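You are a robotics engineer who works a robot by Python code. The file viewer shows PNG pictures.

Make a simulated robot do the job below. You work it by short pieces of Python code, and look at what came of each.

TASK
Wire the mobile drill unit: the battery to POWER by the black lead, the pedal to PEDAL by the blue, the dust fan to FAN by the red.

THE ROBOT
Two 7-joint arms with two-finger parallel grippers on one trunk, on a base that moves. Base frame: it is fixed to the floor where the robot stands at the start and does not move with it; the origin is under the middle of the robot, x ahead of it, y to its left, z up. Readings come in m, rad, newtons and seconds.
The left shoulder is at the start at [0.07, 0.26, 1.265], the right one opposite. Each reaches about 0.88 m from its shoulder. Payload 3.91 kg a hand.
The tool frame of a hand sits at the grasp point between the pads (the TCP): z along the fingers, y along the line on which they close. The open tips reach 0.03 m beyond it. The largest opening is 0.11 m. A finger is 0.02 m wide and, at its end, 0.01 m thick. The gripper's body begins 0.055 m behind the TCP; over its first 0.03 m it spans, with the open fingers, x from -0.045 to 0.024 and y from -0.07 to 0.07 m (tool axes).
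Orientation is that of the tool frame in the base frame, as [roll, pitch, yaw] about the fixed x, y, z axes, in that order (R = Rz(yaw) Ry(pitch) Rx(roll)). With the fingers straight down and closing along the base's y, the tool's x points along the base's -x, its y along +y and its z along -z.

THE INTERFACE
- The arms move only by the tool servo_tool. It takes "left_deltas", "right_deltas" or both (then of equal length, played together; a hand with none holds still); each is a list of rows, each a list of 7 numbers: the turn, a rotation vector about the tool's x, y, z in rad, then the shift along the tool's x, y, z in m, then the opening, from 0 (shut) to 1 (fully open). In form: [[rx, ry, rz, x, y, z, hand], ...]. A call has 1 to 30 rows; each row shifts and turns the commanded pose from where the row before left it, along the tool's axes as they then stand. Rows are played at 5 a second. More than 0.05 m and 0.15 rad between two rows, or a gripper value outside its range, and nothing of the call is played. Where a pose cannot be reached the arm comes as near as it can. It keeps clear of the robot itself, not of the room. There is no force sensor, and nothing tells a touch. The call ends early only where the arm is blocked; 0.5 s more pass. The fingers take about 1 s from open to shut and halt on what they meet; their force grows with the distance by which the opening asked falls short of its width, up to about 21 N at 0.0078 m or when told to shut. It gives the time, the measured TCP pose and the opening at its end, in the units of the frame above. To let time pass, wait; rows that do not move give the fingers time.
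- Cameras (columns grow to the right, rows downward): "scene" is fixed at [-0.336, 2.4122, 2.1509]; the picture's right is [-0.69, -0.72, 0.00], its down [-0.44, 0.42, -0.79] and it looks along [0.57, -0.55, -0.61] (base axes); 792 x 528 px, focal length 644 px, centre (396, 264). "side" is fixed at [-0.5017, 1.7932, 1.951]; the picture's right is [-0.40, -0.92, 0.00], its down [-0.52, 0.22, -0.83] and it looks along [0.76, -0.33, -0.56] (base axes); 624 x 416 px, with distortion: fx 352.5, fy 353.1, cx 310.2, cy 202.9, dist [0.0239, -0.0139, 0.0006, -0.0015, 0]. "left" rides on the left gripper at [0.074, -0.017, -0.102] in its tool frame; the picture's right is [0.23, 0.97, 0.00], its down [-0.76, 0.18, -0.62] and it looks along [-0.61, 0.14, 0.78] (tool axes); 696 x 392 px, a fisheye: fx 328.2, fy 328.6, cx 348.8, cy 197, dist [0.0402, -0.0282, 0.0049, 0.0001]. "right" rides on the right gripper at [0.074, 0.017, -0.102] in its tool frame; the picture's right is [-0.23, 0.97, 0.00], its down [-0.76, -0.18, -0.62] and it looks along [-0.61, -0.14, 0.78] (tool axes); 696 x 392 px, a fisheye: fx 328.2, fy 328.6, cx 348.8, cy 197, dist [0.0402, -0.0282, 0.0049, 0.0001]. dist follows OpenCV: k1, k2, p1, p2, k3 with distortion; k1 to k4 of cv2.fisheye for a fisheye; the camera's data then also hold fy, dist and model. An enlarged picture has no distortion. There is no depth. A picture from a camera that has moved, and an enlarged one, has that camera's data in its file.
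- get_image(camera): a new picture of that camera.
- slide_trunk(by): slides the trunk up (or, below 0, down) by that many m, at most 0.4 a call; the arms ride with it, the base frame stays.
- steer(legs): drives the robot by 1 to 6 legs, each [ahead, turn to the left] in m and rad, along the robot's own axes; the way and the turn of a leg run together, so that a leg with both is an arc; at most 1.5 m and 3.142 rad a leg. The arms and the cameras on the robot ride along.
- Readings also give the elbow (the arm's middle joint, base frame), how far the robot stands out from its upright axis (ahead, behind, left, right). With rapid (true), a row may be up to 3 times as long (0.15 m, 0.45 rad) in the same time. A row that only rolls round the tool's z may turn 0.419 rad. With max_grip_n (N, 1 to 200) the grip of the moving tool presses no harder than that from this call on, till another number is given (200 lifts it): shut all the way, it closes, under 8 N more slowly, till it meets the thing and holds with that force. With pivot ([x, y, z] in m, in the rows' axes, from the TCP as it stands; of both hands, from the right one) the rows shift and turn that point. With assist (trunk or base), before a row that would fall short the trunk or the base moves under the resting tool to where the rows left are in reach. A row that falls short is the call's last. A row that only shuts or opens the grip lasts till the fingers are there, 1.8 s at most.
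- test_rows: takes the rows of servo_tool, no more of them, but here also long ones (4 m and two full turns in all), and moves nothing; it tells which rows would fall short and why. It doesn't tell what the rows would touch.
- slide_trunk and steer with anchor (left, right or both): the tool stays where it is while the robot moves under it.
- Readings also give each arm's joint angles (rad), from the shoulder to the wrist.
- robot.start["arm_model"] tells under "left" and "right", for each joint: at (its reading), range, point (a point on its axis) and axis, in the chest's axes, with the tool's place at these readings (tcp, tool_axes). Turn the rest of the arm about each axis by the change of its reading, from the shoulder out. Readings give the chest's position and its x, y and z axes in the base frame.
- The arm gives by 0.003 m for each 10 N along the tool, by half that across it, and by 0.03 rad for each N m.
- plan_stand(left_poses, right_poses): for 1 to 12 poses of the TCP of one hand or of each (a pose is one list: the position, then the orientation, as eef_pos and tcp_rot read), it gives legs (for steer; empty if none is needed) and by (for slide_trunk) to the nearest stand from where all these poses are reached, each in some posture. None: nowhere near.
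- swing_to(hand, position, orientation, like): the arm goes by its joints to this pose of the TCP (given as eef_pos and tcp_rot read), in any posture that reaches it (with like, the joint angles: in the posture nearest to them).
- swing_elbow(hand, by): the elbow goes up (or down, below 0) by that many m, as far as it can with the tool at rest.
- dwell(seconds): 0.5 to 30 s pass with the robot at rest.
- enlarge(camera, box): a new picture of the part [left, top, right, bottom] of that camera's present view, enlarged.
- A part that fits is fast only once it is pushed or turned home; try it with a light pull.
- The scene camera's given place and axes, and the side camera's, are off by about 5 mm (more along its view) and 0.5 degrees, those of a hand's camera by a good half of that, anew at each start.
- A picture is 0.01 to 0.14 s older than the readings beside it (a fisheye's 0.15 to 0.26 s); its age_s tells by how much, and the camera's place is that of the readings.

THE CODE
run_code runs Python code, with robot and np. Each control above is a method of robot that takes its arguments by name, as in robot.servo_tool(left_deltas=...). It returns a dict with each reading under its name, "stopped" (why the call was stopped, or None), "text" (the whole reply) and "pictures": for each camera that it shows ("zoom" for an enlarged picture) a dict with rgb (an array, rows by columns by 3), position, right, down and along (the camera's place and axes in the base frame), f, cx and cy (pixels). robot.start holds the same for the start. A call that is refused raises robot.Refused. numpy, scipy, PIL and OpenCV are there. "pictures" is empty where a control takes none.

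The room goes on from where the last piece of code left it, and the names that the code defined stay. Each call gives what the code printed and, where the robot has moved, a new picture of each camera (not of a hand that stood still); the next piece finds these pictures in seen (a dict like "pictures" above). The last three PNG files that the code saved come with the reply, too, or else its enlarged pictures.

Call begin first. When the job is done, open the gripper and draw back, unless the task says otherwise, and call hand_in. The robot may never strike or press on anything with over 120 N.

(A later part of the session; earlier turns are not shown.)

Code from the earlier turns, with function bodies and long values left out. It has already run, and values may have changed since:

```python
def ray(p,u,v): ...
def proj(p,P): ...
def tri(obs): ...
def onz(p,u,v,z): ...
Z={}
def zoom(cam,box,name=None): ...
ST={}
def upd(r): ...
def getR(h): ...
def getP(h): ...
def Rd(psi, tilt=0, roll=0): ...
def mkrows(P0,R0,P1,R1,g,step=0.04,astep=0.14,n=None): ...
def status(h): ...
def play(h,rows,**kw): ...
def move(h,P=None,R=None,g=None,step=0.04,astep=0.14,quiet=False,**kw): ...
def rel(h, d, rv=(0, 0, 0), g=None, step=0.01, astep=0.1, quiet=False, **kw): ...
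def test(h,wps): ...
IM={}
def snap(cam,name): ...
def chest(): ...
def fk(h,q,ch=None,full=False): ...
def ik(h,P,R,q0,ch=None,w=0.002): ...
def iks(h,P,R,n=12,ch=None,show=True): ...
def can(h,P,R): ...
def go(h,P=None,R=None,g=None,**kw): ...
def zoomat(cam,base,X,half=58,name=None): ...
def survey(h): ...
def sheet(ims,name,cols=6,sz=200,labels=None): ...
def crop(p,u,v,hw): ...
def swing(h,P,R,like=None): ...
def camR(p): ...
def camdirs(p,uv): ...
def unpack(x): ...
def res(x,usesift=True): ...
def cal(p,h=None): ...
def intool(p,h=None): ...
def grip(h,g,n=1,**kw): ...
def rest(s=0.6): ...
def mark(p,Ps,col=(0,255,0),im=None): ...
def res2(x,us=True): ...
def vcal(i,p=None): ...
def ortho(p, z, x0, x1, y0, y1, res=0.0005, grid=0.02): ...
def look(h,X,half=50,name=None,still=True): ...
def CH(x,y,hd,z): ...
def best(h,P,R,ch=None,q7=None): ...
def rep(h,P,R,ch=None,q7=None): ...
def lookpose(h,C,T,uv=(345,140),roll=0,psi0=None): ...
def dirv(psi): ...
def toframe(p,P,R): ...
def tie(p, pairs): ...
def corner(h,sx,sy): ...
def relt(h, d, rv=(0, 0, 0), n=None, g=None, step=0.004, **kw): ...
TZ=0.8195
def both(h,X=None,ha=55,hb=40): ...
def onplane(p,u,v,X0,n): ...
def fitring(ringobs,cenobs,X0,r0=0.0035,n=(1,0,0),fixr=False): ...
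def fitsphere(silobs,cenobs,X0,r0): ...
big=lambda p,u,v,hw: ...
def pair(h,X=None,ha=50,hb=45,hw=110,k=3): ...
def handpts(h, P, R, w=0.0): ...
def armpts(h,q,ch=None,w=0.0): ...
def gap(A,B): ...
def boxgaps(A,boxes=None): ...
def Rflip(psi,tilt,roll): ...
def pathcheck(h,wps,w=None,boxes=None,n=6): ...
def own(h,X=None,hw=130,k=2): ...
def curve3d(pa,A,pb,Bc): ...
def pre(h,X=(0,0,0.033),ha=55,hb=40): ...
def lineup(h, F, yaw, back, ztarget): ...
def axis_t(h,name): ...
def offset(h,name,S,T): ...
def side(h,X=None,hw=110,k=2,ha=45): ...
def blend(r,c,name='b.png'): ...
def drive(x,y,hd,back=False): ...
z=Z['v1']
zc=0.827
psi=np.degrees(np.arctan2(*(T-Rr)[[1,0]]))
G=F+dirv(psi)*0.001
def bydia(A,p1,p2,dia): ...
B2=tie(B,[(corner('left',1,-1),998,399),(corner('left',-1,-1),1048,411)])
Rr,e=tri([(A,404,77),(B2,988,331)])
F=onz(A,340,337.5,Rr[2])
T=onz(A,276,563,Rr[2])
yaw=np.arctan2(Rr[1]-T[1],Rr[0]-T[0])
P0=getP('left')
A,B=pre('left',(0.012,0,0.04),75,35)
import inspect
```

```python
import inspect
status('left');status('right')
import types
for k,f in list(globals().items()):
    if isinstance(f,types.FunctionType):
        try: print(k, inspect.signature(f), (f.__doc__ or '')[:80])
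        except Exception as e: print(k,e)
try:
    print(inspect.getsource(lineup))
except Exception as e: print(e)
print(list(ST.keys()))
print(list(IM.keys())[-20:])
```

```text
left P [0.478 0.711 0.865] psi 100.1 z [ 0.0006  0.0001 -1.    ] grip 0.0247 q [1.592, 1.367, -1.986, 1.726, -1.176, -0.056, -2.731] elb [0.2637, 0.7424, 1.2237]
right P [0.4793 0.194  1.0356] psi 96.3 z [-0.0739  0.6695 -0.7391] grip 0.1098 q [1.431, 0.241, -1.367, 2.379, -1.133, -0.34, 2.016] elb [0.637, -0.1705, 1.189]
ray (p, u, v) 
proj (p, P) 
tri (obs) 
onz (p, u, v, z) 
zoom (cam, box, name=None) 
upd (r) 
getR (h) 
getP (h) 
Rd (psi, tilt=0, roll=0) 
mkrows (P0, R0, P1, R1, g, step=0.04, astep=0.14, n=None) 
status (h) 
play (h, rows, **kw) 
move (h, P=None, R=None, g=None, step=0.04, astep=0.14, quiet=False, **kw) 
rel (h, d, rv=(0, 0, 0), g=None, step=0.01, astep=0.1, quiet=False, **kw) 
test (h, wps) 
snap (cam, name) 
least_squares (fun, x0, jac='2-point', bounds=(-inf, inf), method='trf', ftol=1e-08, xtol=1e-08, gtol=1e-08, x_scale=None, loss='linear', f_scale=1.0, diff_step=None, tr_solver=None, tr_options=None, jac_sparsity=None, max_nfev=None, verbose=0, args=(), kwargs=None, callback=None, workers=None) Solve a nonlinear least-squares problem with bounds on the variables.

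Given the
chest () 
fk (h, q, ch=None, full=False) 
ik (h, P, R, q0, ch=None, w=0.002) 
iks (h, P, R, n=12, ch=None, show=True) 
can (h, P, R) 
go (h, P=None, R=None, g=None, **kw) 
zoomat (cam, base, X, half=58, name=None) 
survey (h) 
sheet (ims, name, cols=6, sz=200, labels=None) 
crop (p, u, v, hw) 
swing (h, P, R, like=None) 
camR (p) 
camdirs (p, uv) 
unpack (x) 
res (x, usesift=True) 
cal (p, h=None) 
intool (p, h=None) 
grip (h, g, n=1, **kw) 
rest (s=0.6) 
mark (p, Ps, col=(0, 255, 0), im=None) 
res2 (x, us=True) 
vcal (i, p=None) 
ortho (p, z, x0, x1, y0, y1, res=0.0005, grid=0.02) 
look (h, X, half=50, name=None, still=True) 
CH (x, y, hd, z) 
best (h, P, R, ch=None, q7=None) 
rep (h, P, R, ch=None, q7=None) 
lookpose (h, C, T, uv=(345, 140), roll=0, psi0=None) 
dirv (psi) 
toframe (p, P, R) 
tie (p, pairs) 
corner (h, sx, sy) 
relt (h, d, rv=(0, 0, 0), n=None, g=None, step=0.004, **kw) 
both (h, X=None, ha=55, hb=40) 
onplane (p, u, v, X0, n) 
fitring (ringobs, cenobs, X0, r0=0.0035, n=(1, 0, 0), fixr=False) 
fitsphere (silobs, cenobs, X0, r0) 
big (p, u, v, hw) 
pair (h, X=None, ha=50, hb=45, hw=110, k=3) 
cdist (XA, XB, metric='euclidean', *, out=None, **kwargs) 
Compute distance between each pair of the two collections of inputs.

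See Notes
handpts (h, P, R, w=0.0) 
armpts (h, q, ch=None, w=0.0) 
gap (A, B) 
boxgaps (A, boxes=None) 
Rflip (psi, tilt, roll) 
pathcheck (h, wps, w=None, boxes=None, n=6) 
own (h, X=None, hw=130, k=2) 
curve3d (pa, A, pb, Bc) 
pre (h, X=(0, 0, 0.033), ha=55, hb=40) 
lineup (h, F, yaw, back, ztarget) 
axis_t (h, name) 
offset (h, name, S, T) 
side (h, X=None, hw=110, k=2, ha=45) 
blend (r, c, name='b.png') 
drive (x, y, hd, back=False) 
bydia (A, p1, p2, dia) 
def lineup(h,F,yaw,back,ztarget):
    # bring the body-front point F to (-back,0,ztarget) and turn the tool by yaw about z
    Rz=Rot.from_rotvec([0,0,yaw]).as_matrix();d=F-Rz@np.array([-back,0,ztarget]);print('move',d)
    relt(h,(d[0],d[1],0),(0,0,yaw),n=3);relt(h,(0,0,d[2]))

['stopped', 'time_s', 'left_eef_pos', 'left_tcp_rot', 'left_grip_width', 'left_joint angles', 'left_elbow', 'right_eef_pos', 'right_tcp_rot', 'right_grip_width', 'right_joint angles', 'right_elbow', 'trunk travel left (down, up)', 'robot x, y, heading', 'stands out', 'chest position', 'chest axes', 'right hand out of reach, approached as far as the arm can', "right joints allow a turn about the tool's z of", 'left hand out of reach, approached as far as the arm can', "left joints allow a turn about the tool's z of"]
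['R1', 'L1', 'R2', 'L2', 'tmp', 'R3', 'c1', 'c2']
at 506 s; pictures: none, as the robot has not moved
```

```python
A,B=pre('left',(0,0,0.039))
z=zoom('scene',[520,150,680,290],'ov.png')
p=robot.get_image(camera='left')['pictures']['left']
from PIL import Image
Image.fromarray(p['rgb']).save('l.png')
```

```text
corners pred {(-1, -1): array([1017.,  418.]), (-1, 1): array([1115.,  395.]), (1, -1): array([998., 396.]), (1, 1): array([1098.,  373.])}
at 507 s; pictures: scene, side, pair.png, l.png
```

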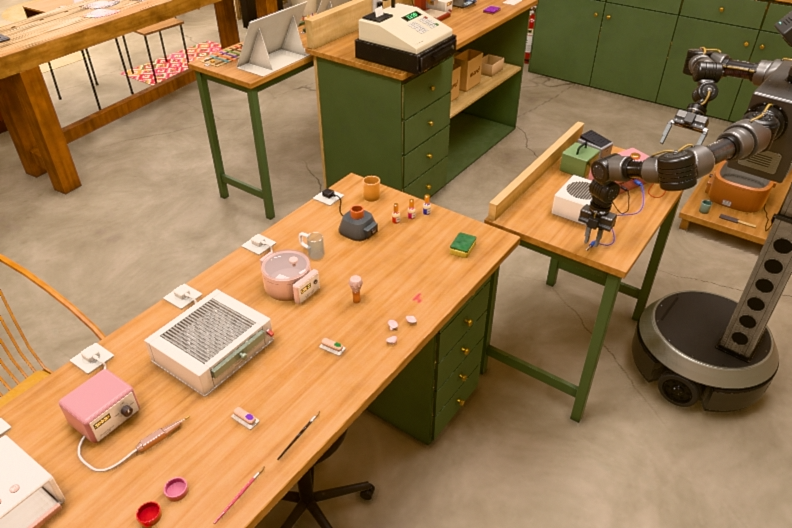

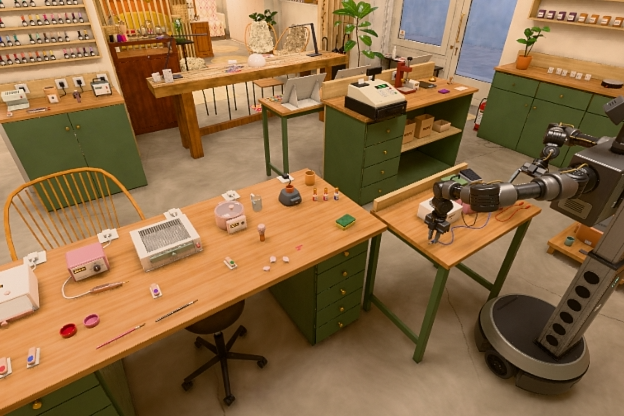

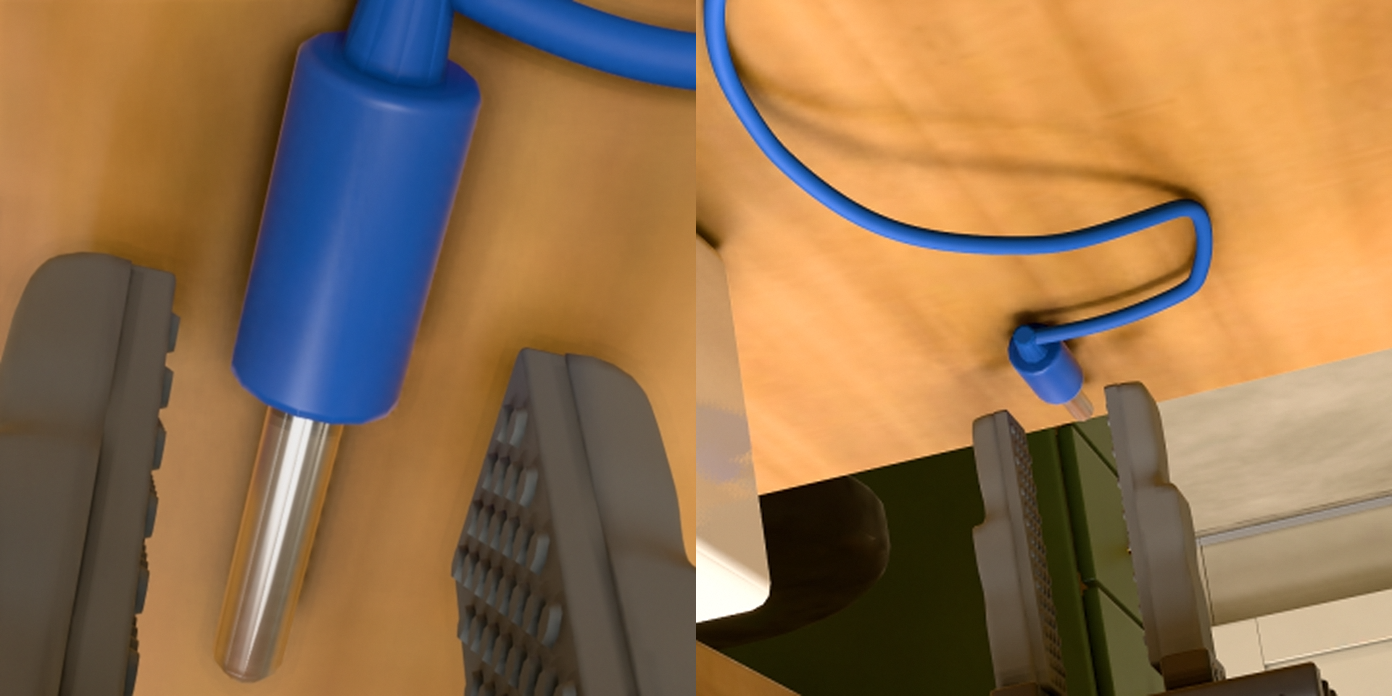

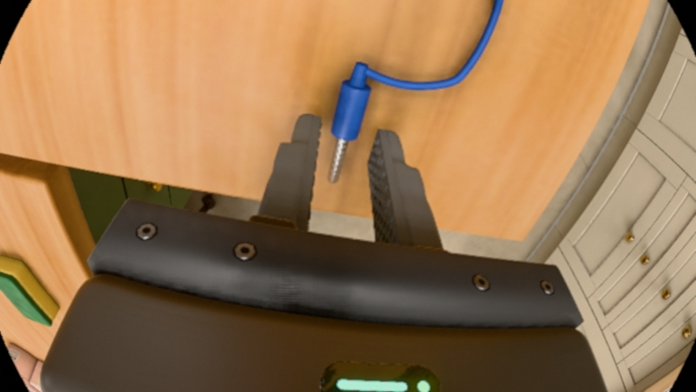

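```python
zt=getP('left')[2]-TZ-0.007
print(zt)
F=onz(A,313,387,zt);Rr=onz(A,388,72,zt);T=onz(A,250,652,zt)
print(F,Rr,T,np.linalg.norm(F-Rr),np.linalg.norm(T-F))
print(bydia(A,(233,368),(399,403),0.014), bydia(A,(297,55),(480,100),0.014))
d=Rr-T;print(np.degrees(np.arctan2(d[1],d[0])))
d=Rr-F;print(np.degrees(np.arctan2(d[1],d[0])))
```

```text
0.038499999999999986
[-0.0014 -0.0005  0.0385] [ 0.0247 -0.0008  0.0385] [-0.0283 -0.0003  0.0385] 0.026126321015142517 0.026881549452737886
[-0.0027  0.      0.0414] [ 0.0235 -0.0004  0.041 ]
-0.593660082220042
-0.5846694377620494
at 507 s; pictures: none, as the robot has not moved
```

```python
lineup('left',np.array([-0.0016,-0.0004,0.0388]),np.radians(-0.6),0.0158,0.0245)
A,B=pre('left',(0,0,0.025))
```

```text
move [ 0.0142 -0.0006  0.0143]
left P [0.4821 0.6978 0.866 ] psi 100.5 z [ 0.0035  0.0007 -1.    ] grip 0.0247 q [1.587, 1.354, -1.977, 1.766, -1.182, -0.073, -2.672] elb [0.2697, 0.7444, 1.2206]
left P [0.4812 0.6969 0.851 ] psi 100.5 z [ 0.0016  0.0003 -1.    ] grip 0.0247 q [1.548, 1.339, -1.988, 1.744, -1.136, -0.08, -2.683] elb [0.2769, 0.7403, 1.2169]
corners pred {(-1, -1): array([1011.,  370.]), (-1, 1): array([1110.,  346.]), (1, -1): array([990., 346.]), (1, 1): array([1092.,  321.])}
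at 509 s; pictures: scene, left, side, pair.png
```

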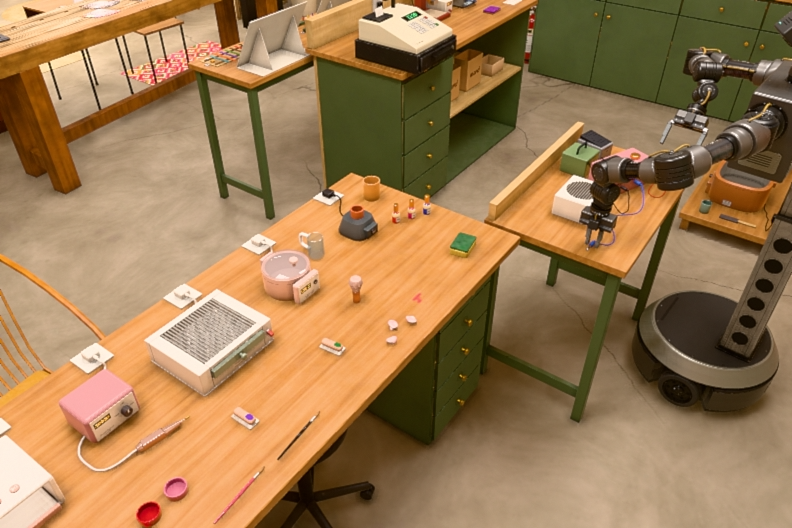

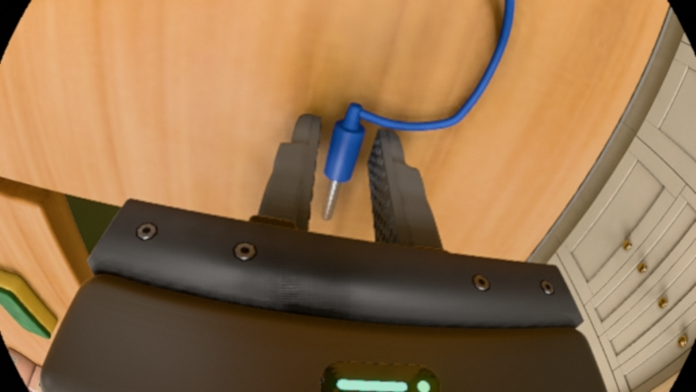

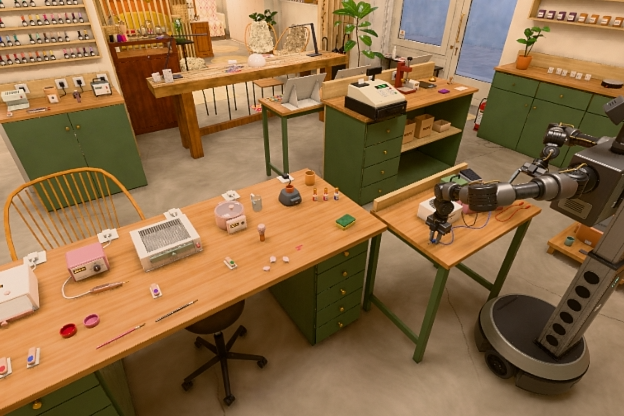

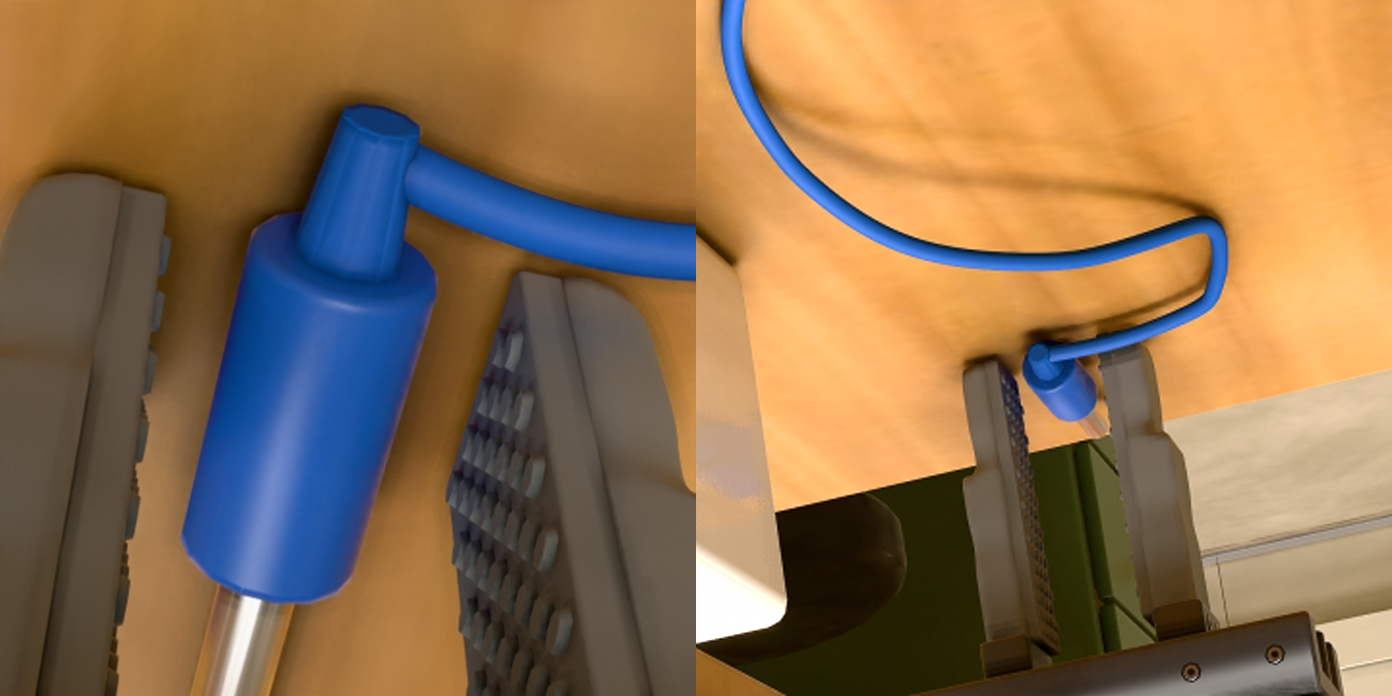

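```python
grip('left',0.17,2);grip('left',0,5);status('left')
rel('left',(0,0,0.03),step=0.008)
A,B=pre('left',(-0.02,0,0.025),55,45)
```

```text
left P [0.483  0.6976 0.8497] psi 100.5 z [ 0.0016  0.0003 -1.    ] grip 0.0126 q [1.546, 1.34, -1.988, 1.745, -1.134, -0.08, -2.681] elb [0.2769, 0.7403, 1.2169]
left P [0.4811 0.6973 0.8818] psi 100.5 z [ 0.0035  0.0007 -1.    ] grip 0.0126 q [1.609, 1.368, -1.946, 1.787, -1.236, -0.065, -2.665] elb [0.2676, 0.7409, 1.2268]
corners pred {(-1, -1): array([1011.,  337.]), (-1, 1): array([1063.,  326.]), (1, -1): array([992., 317.]), (1, 1): array([1045.,  305.])}
at 514 s; pictures: scene, left, side, pair.png
```

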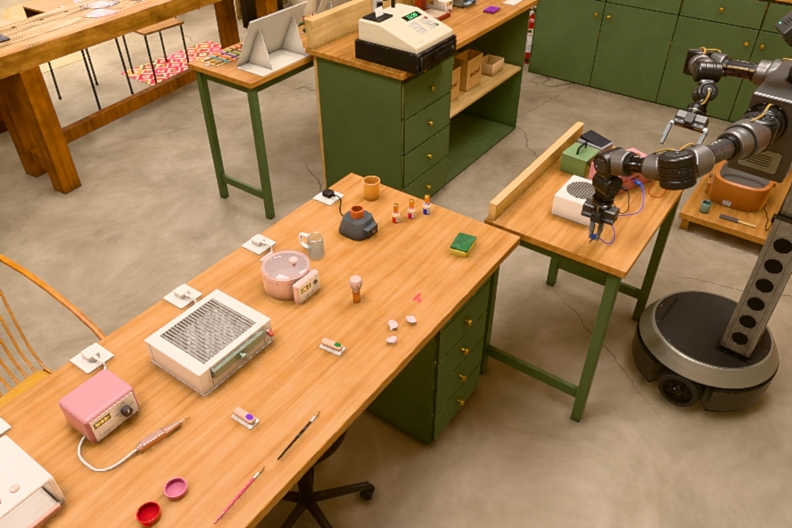

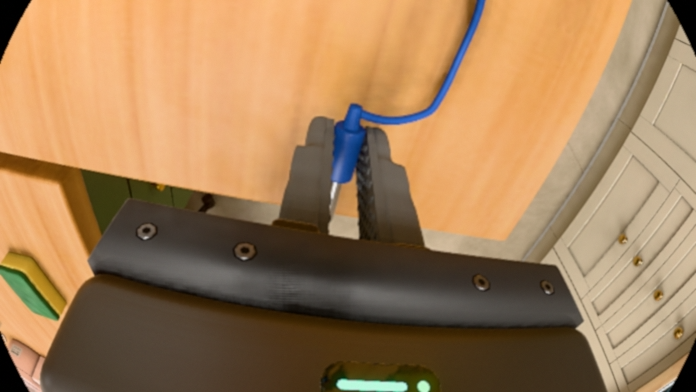

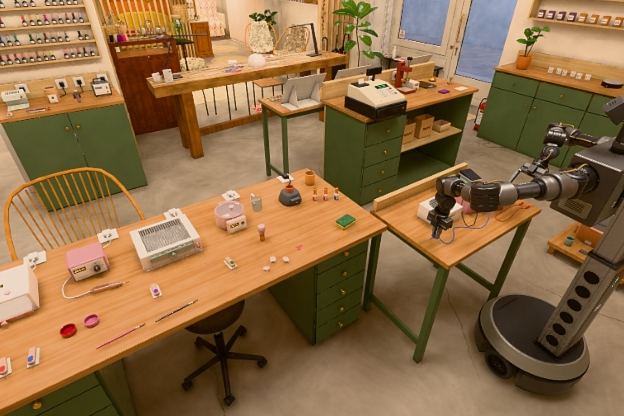

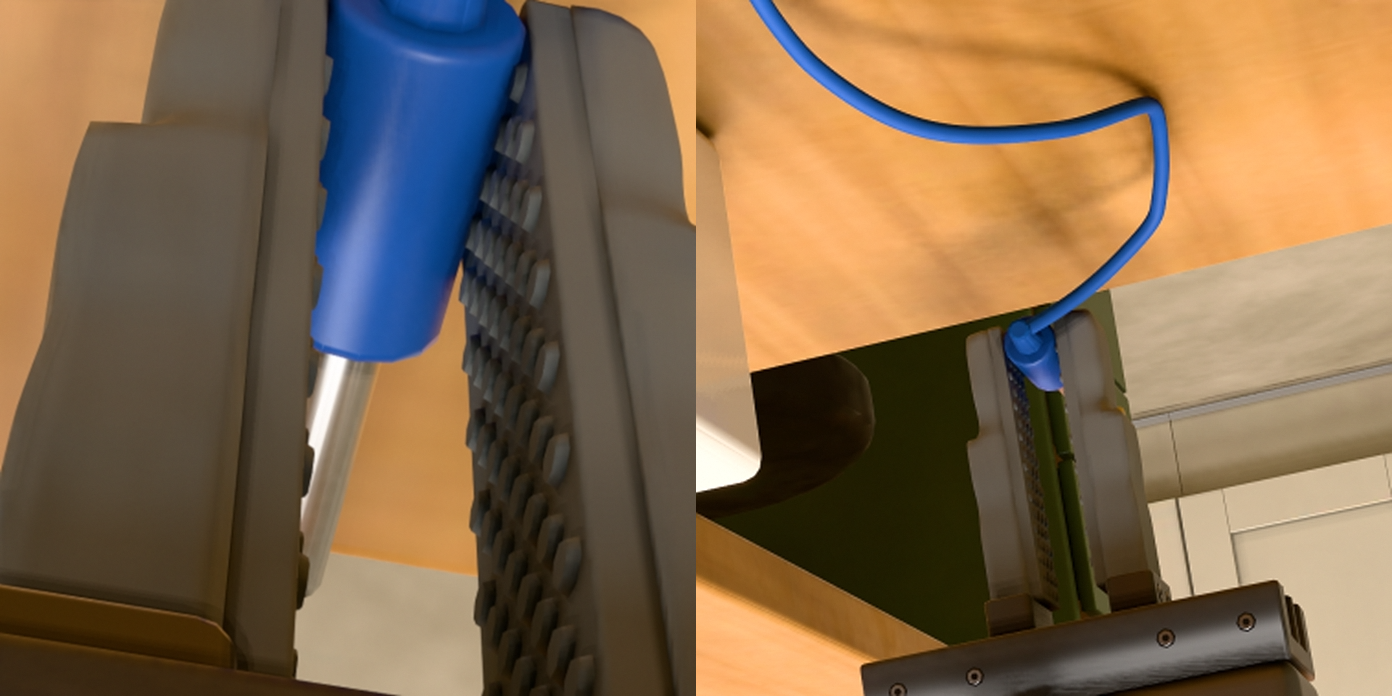

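```python
for C,T in [((0.62,-0.15,1.05),(0.62,0.3,0.92)),((0.66,-0.15,1.02),(0.76,0.146,0.86)),((0.68,-0.08,0.98),(0.76,0.146,0.86))]:
    P,R,a=lookpose('right',C,T);print(P,a,rep('right',P,R,q7=2.0))
P,R,a=lookpose('right',(0.62,-0.15,1.05),(0.62,0.3,0.92))
pathcheck('right',[(P,R)])
for P_,ps in [((0.48,0.62,0.98),100),((0.48,0.50,1.08),100),((0.48,0.42,1.15),140),((0.48,0.36,1.17),180),((0.5,0.32,1.17),225),((0.55,0.3,1.17),270),((0.6,0.28,1.14),315),((0.7,0.2,1.05),345),((0.715,0.148,0.96),357.3),((0.715,0.148,0.886),357.3)]:
    print(P_,ps,rep('left',P_,Rd(ps),q7=np.radians(ps)-6.283+2.4))
print(chest()[0],ST['trunk travel left (down, up)'])
```

```text
[ 0.626  -0.0156  1.0333] [96.8647 45.7601] 0.39[1.5, 1.0, -1.5, 2.1, -0.9, 0.3, 1.2]
[ 0.7064 -0.0298  0.978 ] [78.7455 34.671 ] 0.55[1.5, 0.8, -1.6, 1.9, -0.9, 0.0, 1.4]
[0.7283 0.0399 0.9392] [77.8847 35.2029] 0.59[1.4, 0.7, -1.6, 1.8, -0.9, -0.0, 1.4]
[ 0.626  -0.0156  1.0333] err 0.0000 margin 0.13 gap 0.287 {} [ 1.49  0.96 -1.49  2.13 -0.86  0.27  1.25]
(0.48, 0.62, 0.98) 100 0.06[2.1, 1.3, -2.2, 2.1, -1.4, 0.1, -2.3]
(0.48, 0.5, 1.08) 100 0.09[2.4, 1.0, -2.2, 2.4, -1.3, 0.3, -1.7]
(0.48, 0.42, 1.15) 140 0.06[2.5, 0.8, -2.0, 2.5, -1.2, 0.6, -0.7]
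(0.48, 0.36, 1.17) 180 0.07[2.5, 0.6, -1.9, 2.4, -1.1, 0.6, 0.1]
(0.5, 0.32, 1.17) 225 0.16[2.4, 0.5, -1.9, 2.4, -1.1, 0.6, 1.0]
(0.55, 0.3, 1.17) 270 0.35[2.4, 0.4, -2.0, 2.2, -1.1, 0.6, 1.6]
(0.6, 0.28, 1.14) 315 0.36[2.3, 0.3, -2.0, 2.0, -1.1, 0.6, 2.3]
(0.7, 0.2, 1.05) 345 0.30[2.0, 0.0, -2.0, 1.5, -1.2, 0.5, 2.7]
(0.715, 0.148, 0.96) 357.3 0.22[1.8, -0.1, -2.0, 1.2, -1.2, 0.3, 2.8]
(0.715, 0.148, 0.886) 357.3 0.23[1.6, -0.1, -1.9, 1.1, -1.2, 0.2, 2.7]
[0.1603 0.1009 1.2328] [-0.744, 0.196]
at 514 s; pictures: none, as the robot has not moved
```

```python
P,R,a=lookpose('right',(0.62,-0.17,1.05),(0.58,0.35,0.93))
print(P,a)
go('right',P,R,step=0.03)
go('left',(0.48,0.63,0.97),Rd(100),step=0.02)
go('left',(0.48,0.52,1.06),Rd(110),step=0.02)
rest(0.5)
z=zoom('scene',[520,130,700,290])
```

```text
[ 0.6158 -0.0349  1.0406] [101.1656  48.9383]
right P [ 0.6147 -0.0372  1.0407] psi 101.0 z [-0.143   0.7396 -0.6577] grip 0.1098 q [1.29, 1.011, -1.206, 2.122, -1.002, 0.367, 1.133] elb [0.5118, -0.4287, 1.1816]
left P [0.4807 0.6296 0.9684] psi 100.1 z [-0.0011  0.0029 -1.    ] grip 0.0126 q [1.963, 1.326, -2.044, 2.089, -1.45, 0.035, -2.335] elb [0.2754, 0.7377, 1.2668]
left P [0.4797 0.5214 1.0617] psi 110.0 z [-0.0001  0.0021 -1.    ] grip 0.0126 q [2.358, 1.052, -2.22, 2.4, -1.344, 0.288, -1.648] elb [0.3268, 0.6997, 1.3669]
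at 520 s; pictures: scene, right, left, side, 1038_zoom.png
```

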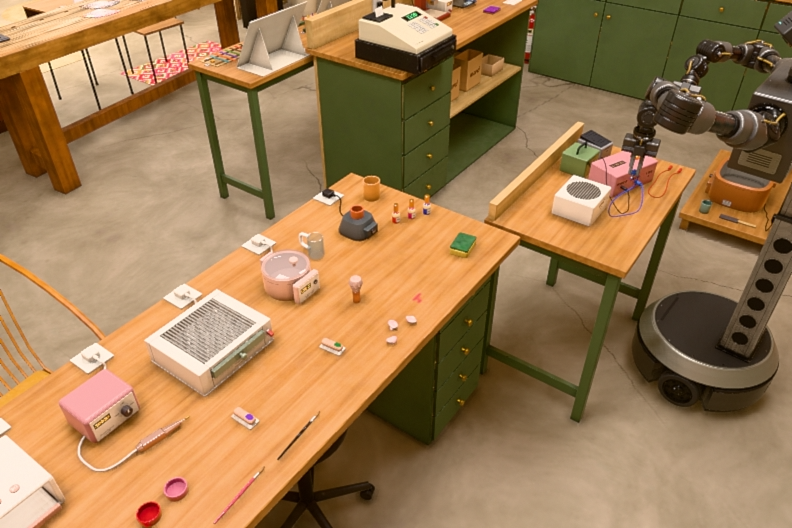

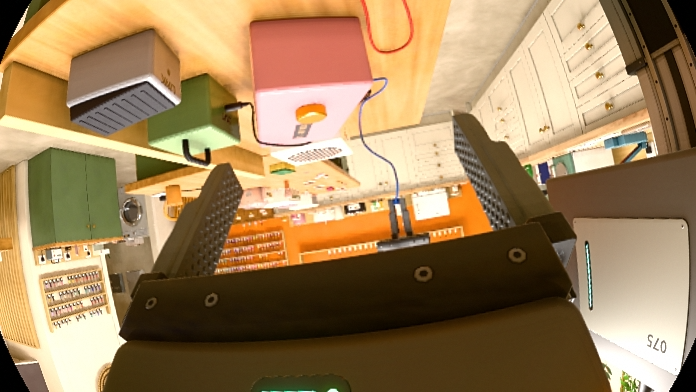

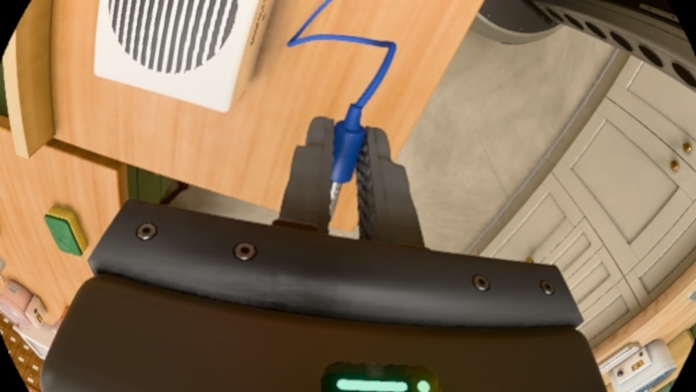

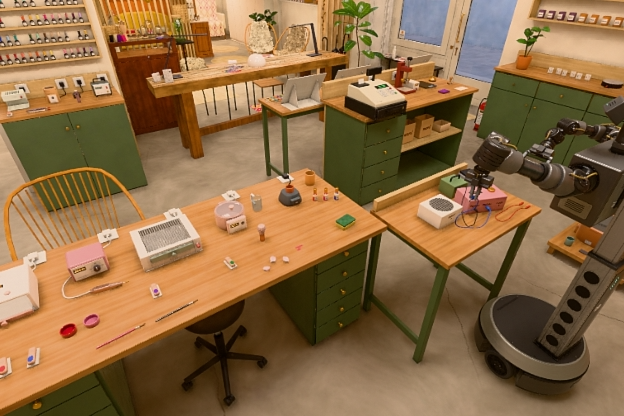

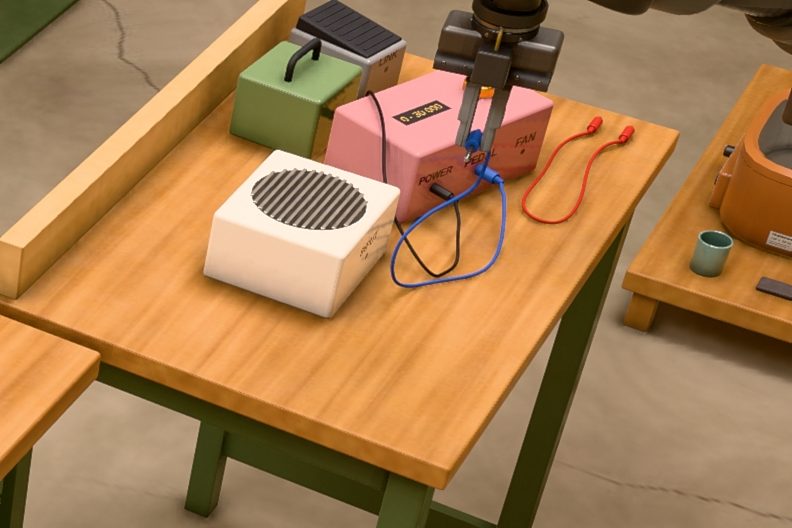

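```python
for P_,ps in [((0.49,0.43,1.15),140),((0.5,0.37,1.18),180),((0.51,0.33,1.19),225),((0.53,0.31,1.19),270)]:
    if not go('left',P_,Rd(ps),step=0.02,astep=0.12): break
rest(0.5)
z=zoom('scene',[540,100,720,250])
```

```text
left P [0.4899 0.4293 1.1493] psi 139.9 z [-0.0073 -0.0025 -1.    ] grip 0.0126 q [2.482, 0.792, -2.044, 2.412, -1.248, 0.572, -0.824] elb [0.3572, 0.6347, 1.4501]
left P [0.4997 0.3703 1.1813] psi -179.9 z [ 0.003   0.0036 -1.    ] grip 0.0126 q [2.515, 0.627, -1.972, 2.36, -1.161, 0.653, 0.033] elb [0.3769, 0.5892, 1.4894]
left P [0.5101 0.3297 1.1909] psi -135.1 z [-0.0003 -0.0025 -1.    ] grip 0.0126 q [2.499, 0.52, -1.936, 2.299, -1.112, 0.674, 0.89] elb [0.3953, 0.5535, 1.5022]
left P [0.5293 0.3095 1.1889] psi -90.3 z [ 0.0006  0.001  -1.    ] grip 0.0126 q [2.457, 0.456, -1.92, 2.217, -1.129, 0.668, 1.655] elb [0.4145, 0.5326, 1.4984]
at 529 s; pictures: scene, left, side, 1049_zoom.png
```

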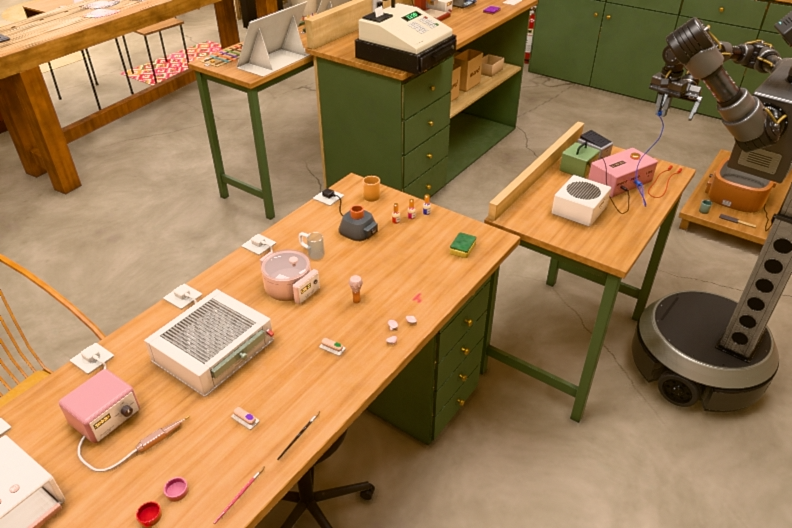

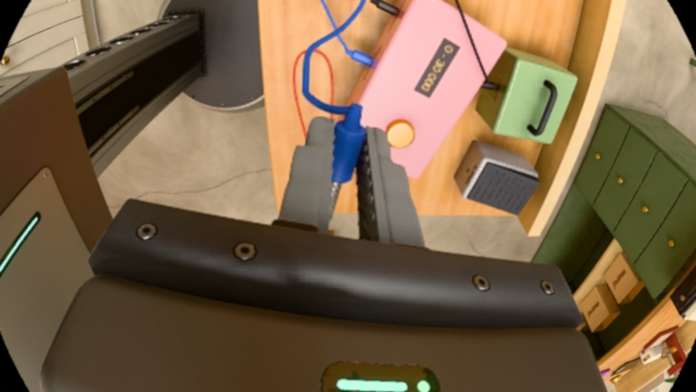

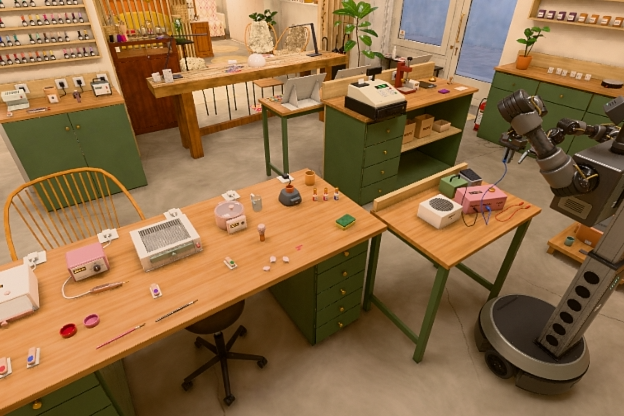

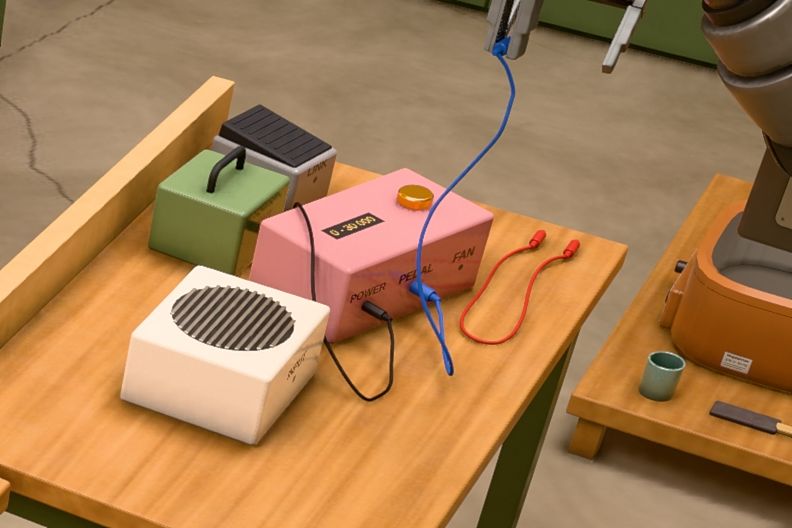

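```python
for P_,ps in [((0.6,0.31,1.17),-50),((0.69,0.29,1.12),-20),((0.73,0.24,1.06),-8)]:
    if not go('left',P_,Rd(ps),step=0.015,astep=0.1): break
rest(0.5)
z=zoom('scene',[540,100,720,250])
```

```text
left P [0.6012 0.3112 1.1708] psi -49.6 z [ 0.0012 -0.0069 -1.    ] grip 0.0126 q [2.342, 0.387, -1.988, 1.976, -1.189, 0.609, 2.15] elb [0.4537, 0.5121, 1.4769]
left P [0.6897 0.2903 1.12  ] psi -20.0 z [ 0.0022  0.003  -1.    ] grip 0.0126 q [2.155, 0.22, -2.058, 1.609, -1.208, 0.552, 2.461] elb [0.5129, 0.4569, 1.4306]
left P [0.7295 0.2402 1.0595] psi -8.2 z [-0.0021 -0.0003 -1.    ] grip 0.0126 q [2.002, 0.056, -2.08, 1.377, -1.18, 0.515, 2.627] elb [0.5499, 0.4002, 1.3788]
at 536 s; pictures: scene, left, side, 1058_zoom.png
```

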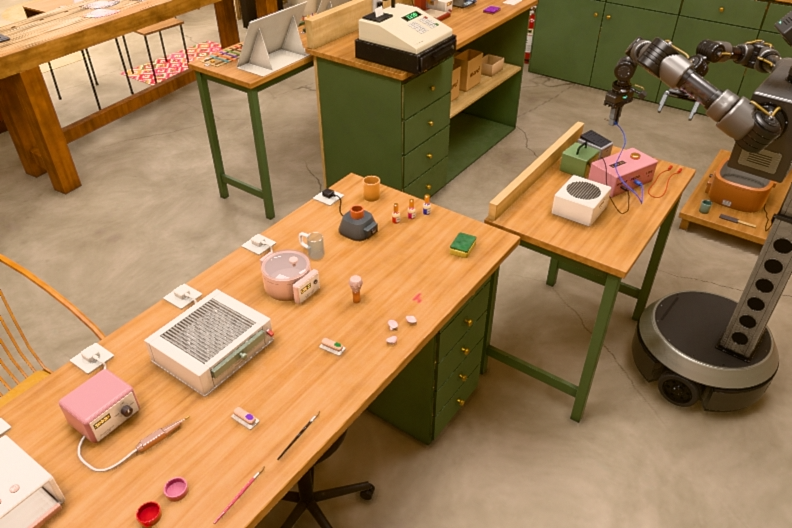

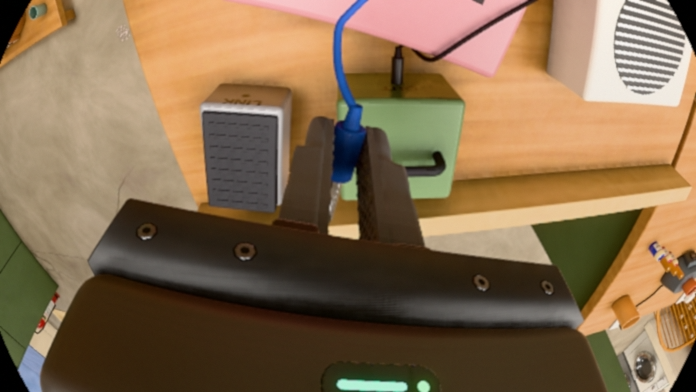

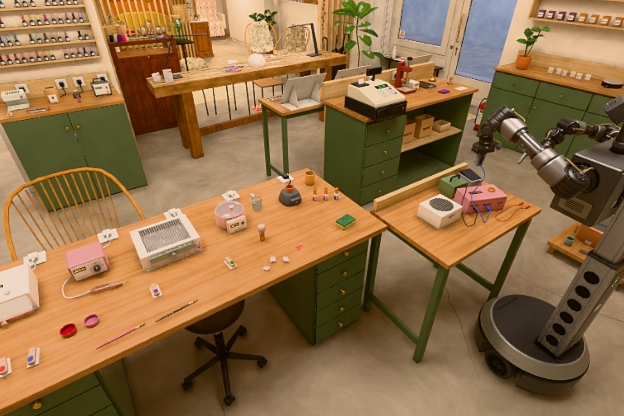

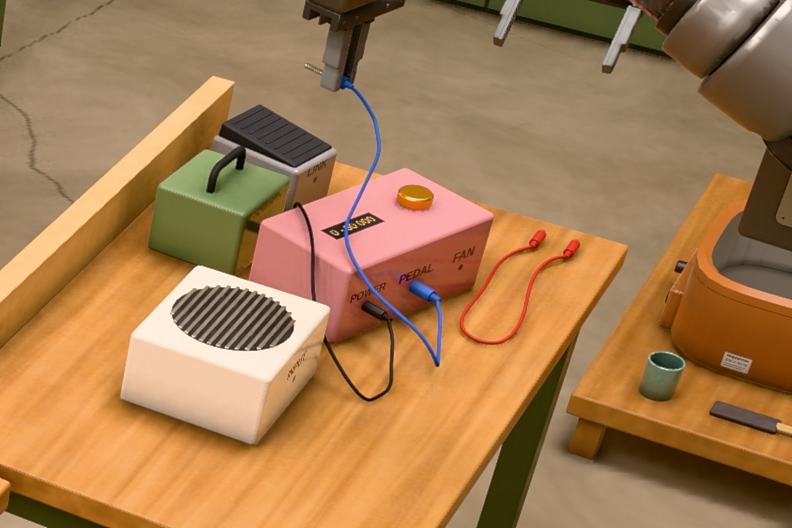

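```python
go('left',(0.720,0.1487,0.975),Rd(-2.7),step=0.012)
P,R,a=lookpose('right',(0.69,-0.12,0.985),(0.765,0.146,0.885));print(P,a)
pathcheck('right',[(P,R)])
```

```text
left P [0.7193 0.1474 0.9749] psi -2.7 z [-0.0029  0.0017 -1.    ] grip 0.0126 q [1.81, -0.147, -2.039, 1.223, -1.173, 0.394, 2.805] elb [0.572, 0.3244, 1.3074]
[0.7317 0.0064 0.9595] [81.2681 41.9539]
[0.7317 0.0064 0.9595] err 0.0000 margin 0.44 gap 0.071 {} [ 1.36  0.78 -1.5   1.78 -0.84  0.08  1.23]
at 539 s; pictures: scene, left, side
```

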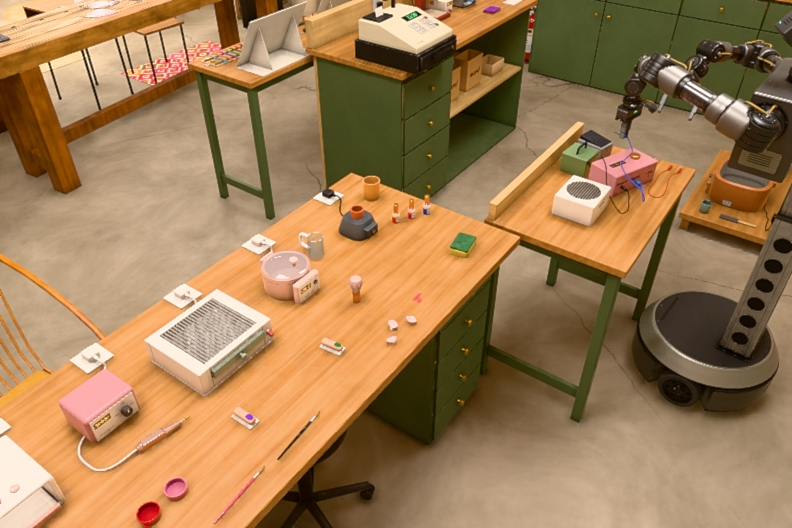

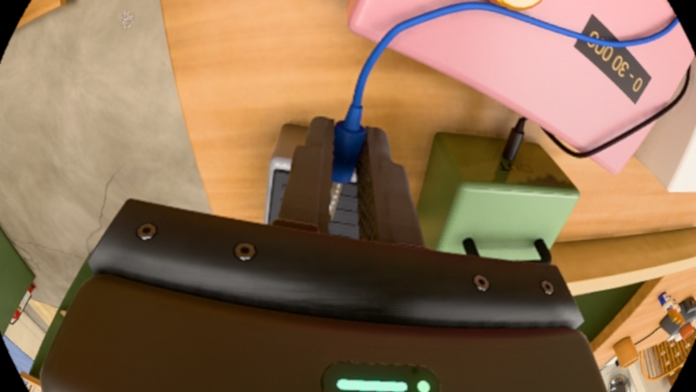

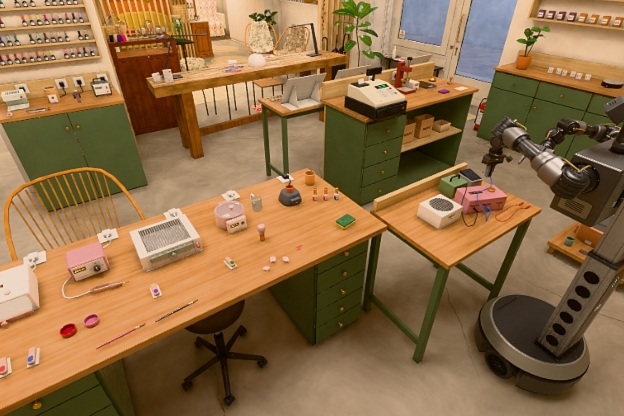

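```python
go('right',P,R,step=0.02)
rest(0.5)
z=zoom('scene',[580,120,670,200])
k=look('right',(0.618,0.208,0.93),70,still=False)
s=look('right',getP('left')+getR('left')@[-0.015,0,0.025],45,'pitch',still=False)
Image.fromarray(np.hstack([k['rgb'],s['rgb']])).save('pair.png')
Image.fromarray(z['rgb']).save('ov.png')
```

```text
right P [0.7315 0.008  0.9598] psi 81.4 z [ 0.1009  0.6629 -0.7418] grip 0.1098 q [1.23, 0.759, -1.276, 1.766, -0.984, 0.038, 1.176] elb [0.5654, -0.3562, 1.1446]
at 541 s; pictures: scene, right, side, pair.png, ov.png
```

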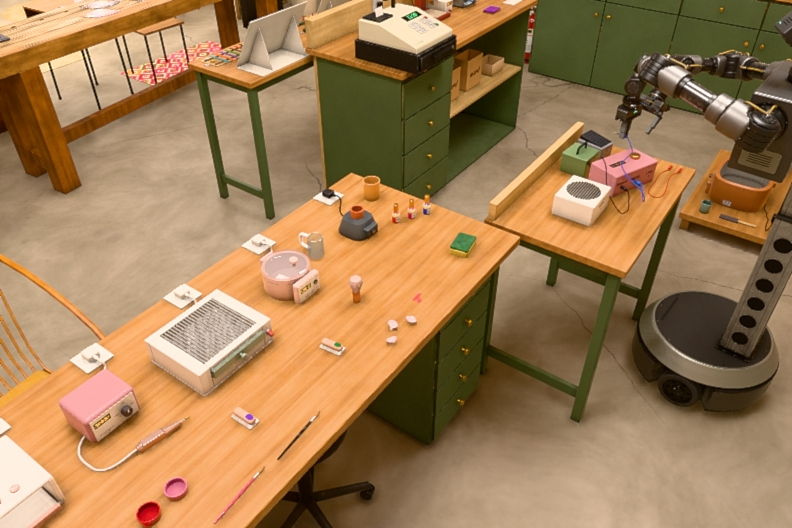

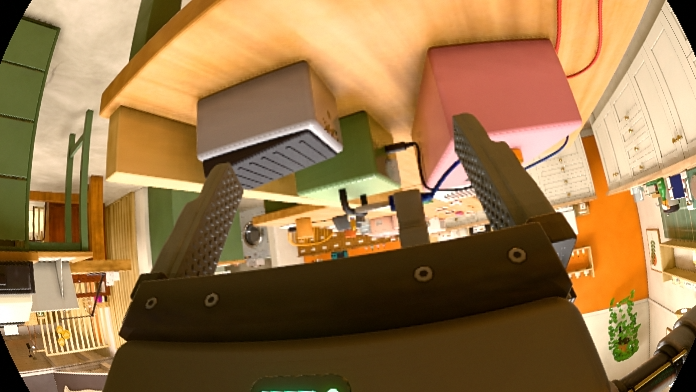

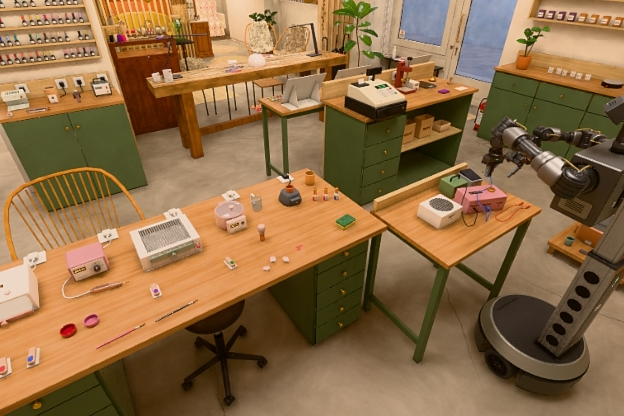

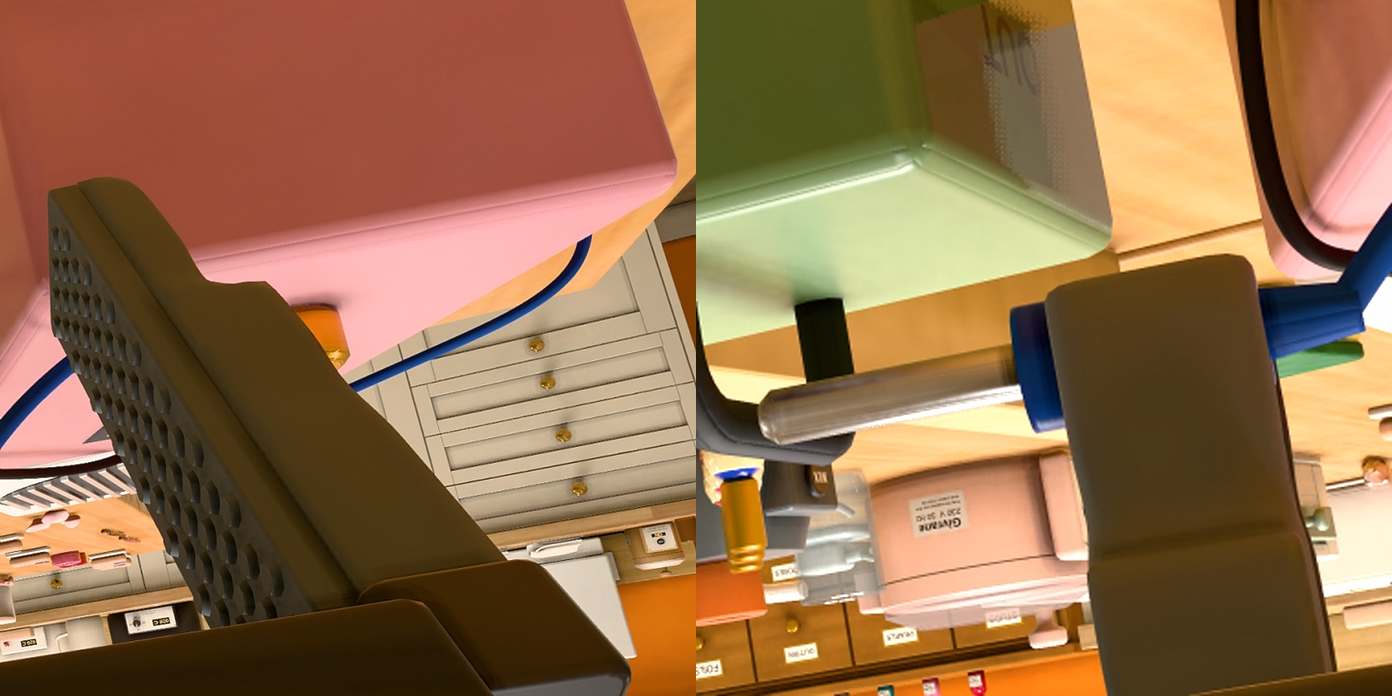

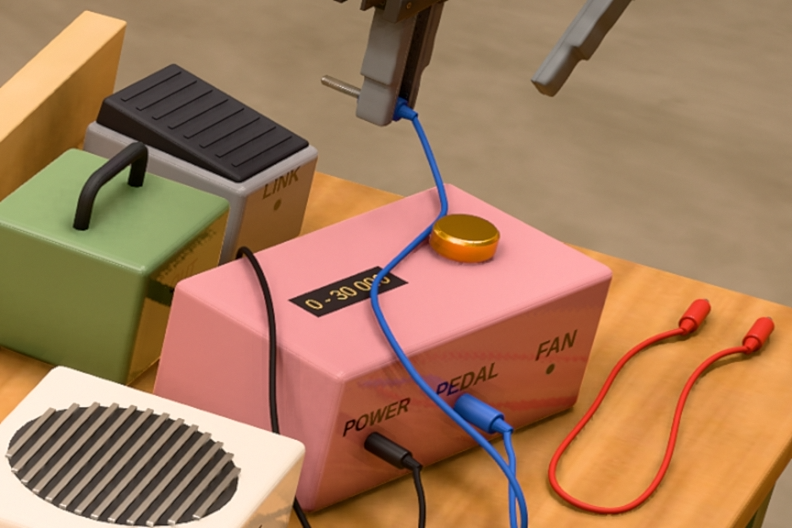

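```python
B=toframe(Z['pitch'],getP('left'),getR('left'));B['cx']+=696
n0=np.array([0,1.,0]);O=np.zeros(3)
pts={k:onplane(B,*v,O,n0) for k,v in dict(t0=(782,389.5),t1=(1011,345),b0=(790,444),b1=(1021,399),tipend=(759,420),f0=(1011,309),f1=(1034,433),fin0=(1057,286),fin1=(1238,254),rel0=(1358,290),rel1=(1364,331)).items()}
for k,v in pts.items(): print(k,(v*1000).round(2))
m0=(pts['t0']+pts['b0'])/2;m1=(pts['t1']+pts['b1'])/2;m2=(pts['rel0']+pts['rel1'])/2
print(m0,m1,m2,np.degrees(np.arctan2((m1-m0)[2],(m1-m0)[0])),np.degrees(np.arctan2((m2-m0)[2],(m2-m0)[0])))
a=onplane(B,1057,286,np.array([0,-0.012,0]),n0);b=onplane(B,1238,254,np.array([0,-0.012,0]),n0);print(a,b,np.degrees(np.arctan2((b-a)[2],(b-a)[0])))
```

```text
t0 [-43.82   0.    26.18]
t1 [-17.8    0.    26.31]
b0 [-43.89   0.    20.01]
b1 [-17.74   0.    20.29]
tipend [-46.96   0.    23.29]
f0 [-17.12   0.    30.21]
f1 [-16.99   0.    16.4 ]
fin0 [-11.76   0.    31.74]
fin1 [ 7.79  0.   31.4 ]
rel0 [19.23  0.   25.19]
rel1 [19.    0.   20.81]
[-0.0439  0.      0.0231] [-0.0178  0.      0.0233] [0.0191 0.     0.023 ] 0.4453011950331115 -0.08990847083775588
[-0.0105 -0.012   0.0298] [ 0.0081 -0.012   0.0294] -0.9835810375926316
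at 541 s; pictures: none, as the robot has not moved
```

```python
TIP=np.array([-0.0432,0,0.0237])
go('left',(0.719,0.1487,0.925),Rd(-2.7),step=0.008)
A,B=pre('left',(-0.035,0,0.045),55,55)
```

```text
left P [0.7199 0.1483 0.9247] psi -2.7 z [-0.0039  0.0018 -1.    ] grip 0.0126 q [1.691, -0.147, -2.019, 1.169, -1.183, 0.291, 2.758] elb [0.578, 0.3227, 1.2655]
corners pred {(-1, -1): array([1220.,  406.]), (-1, 1): array([1236.,  437.]), (1, -1): array([1363.,  372.]), (1, 1): array([1372.,  405.])}
at 544 s; pictures: scene, left, side, pair.png
```

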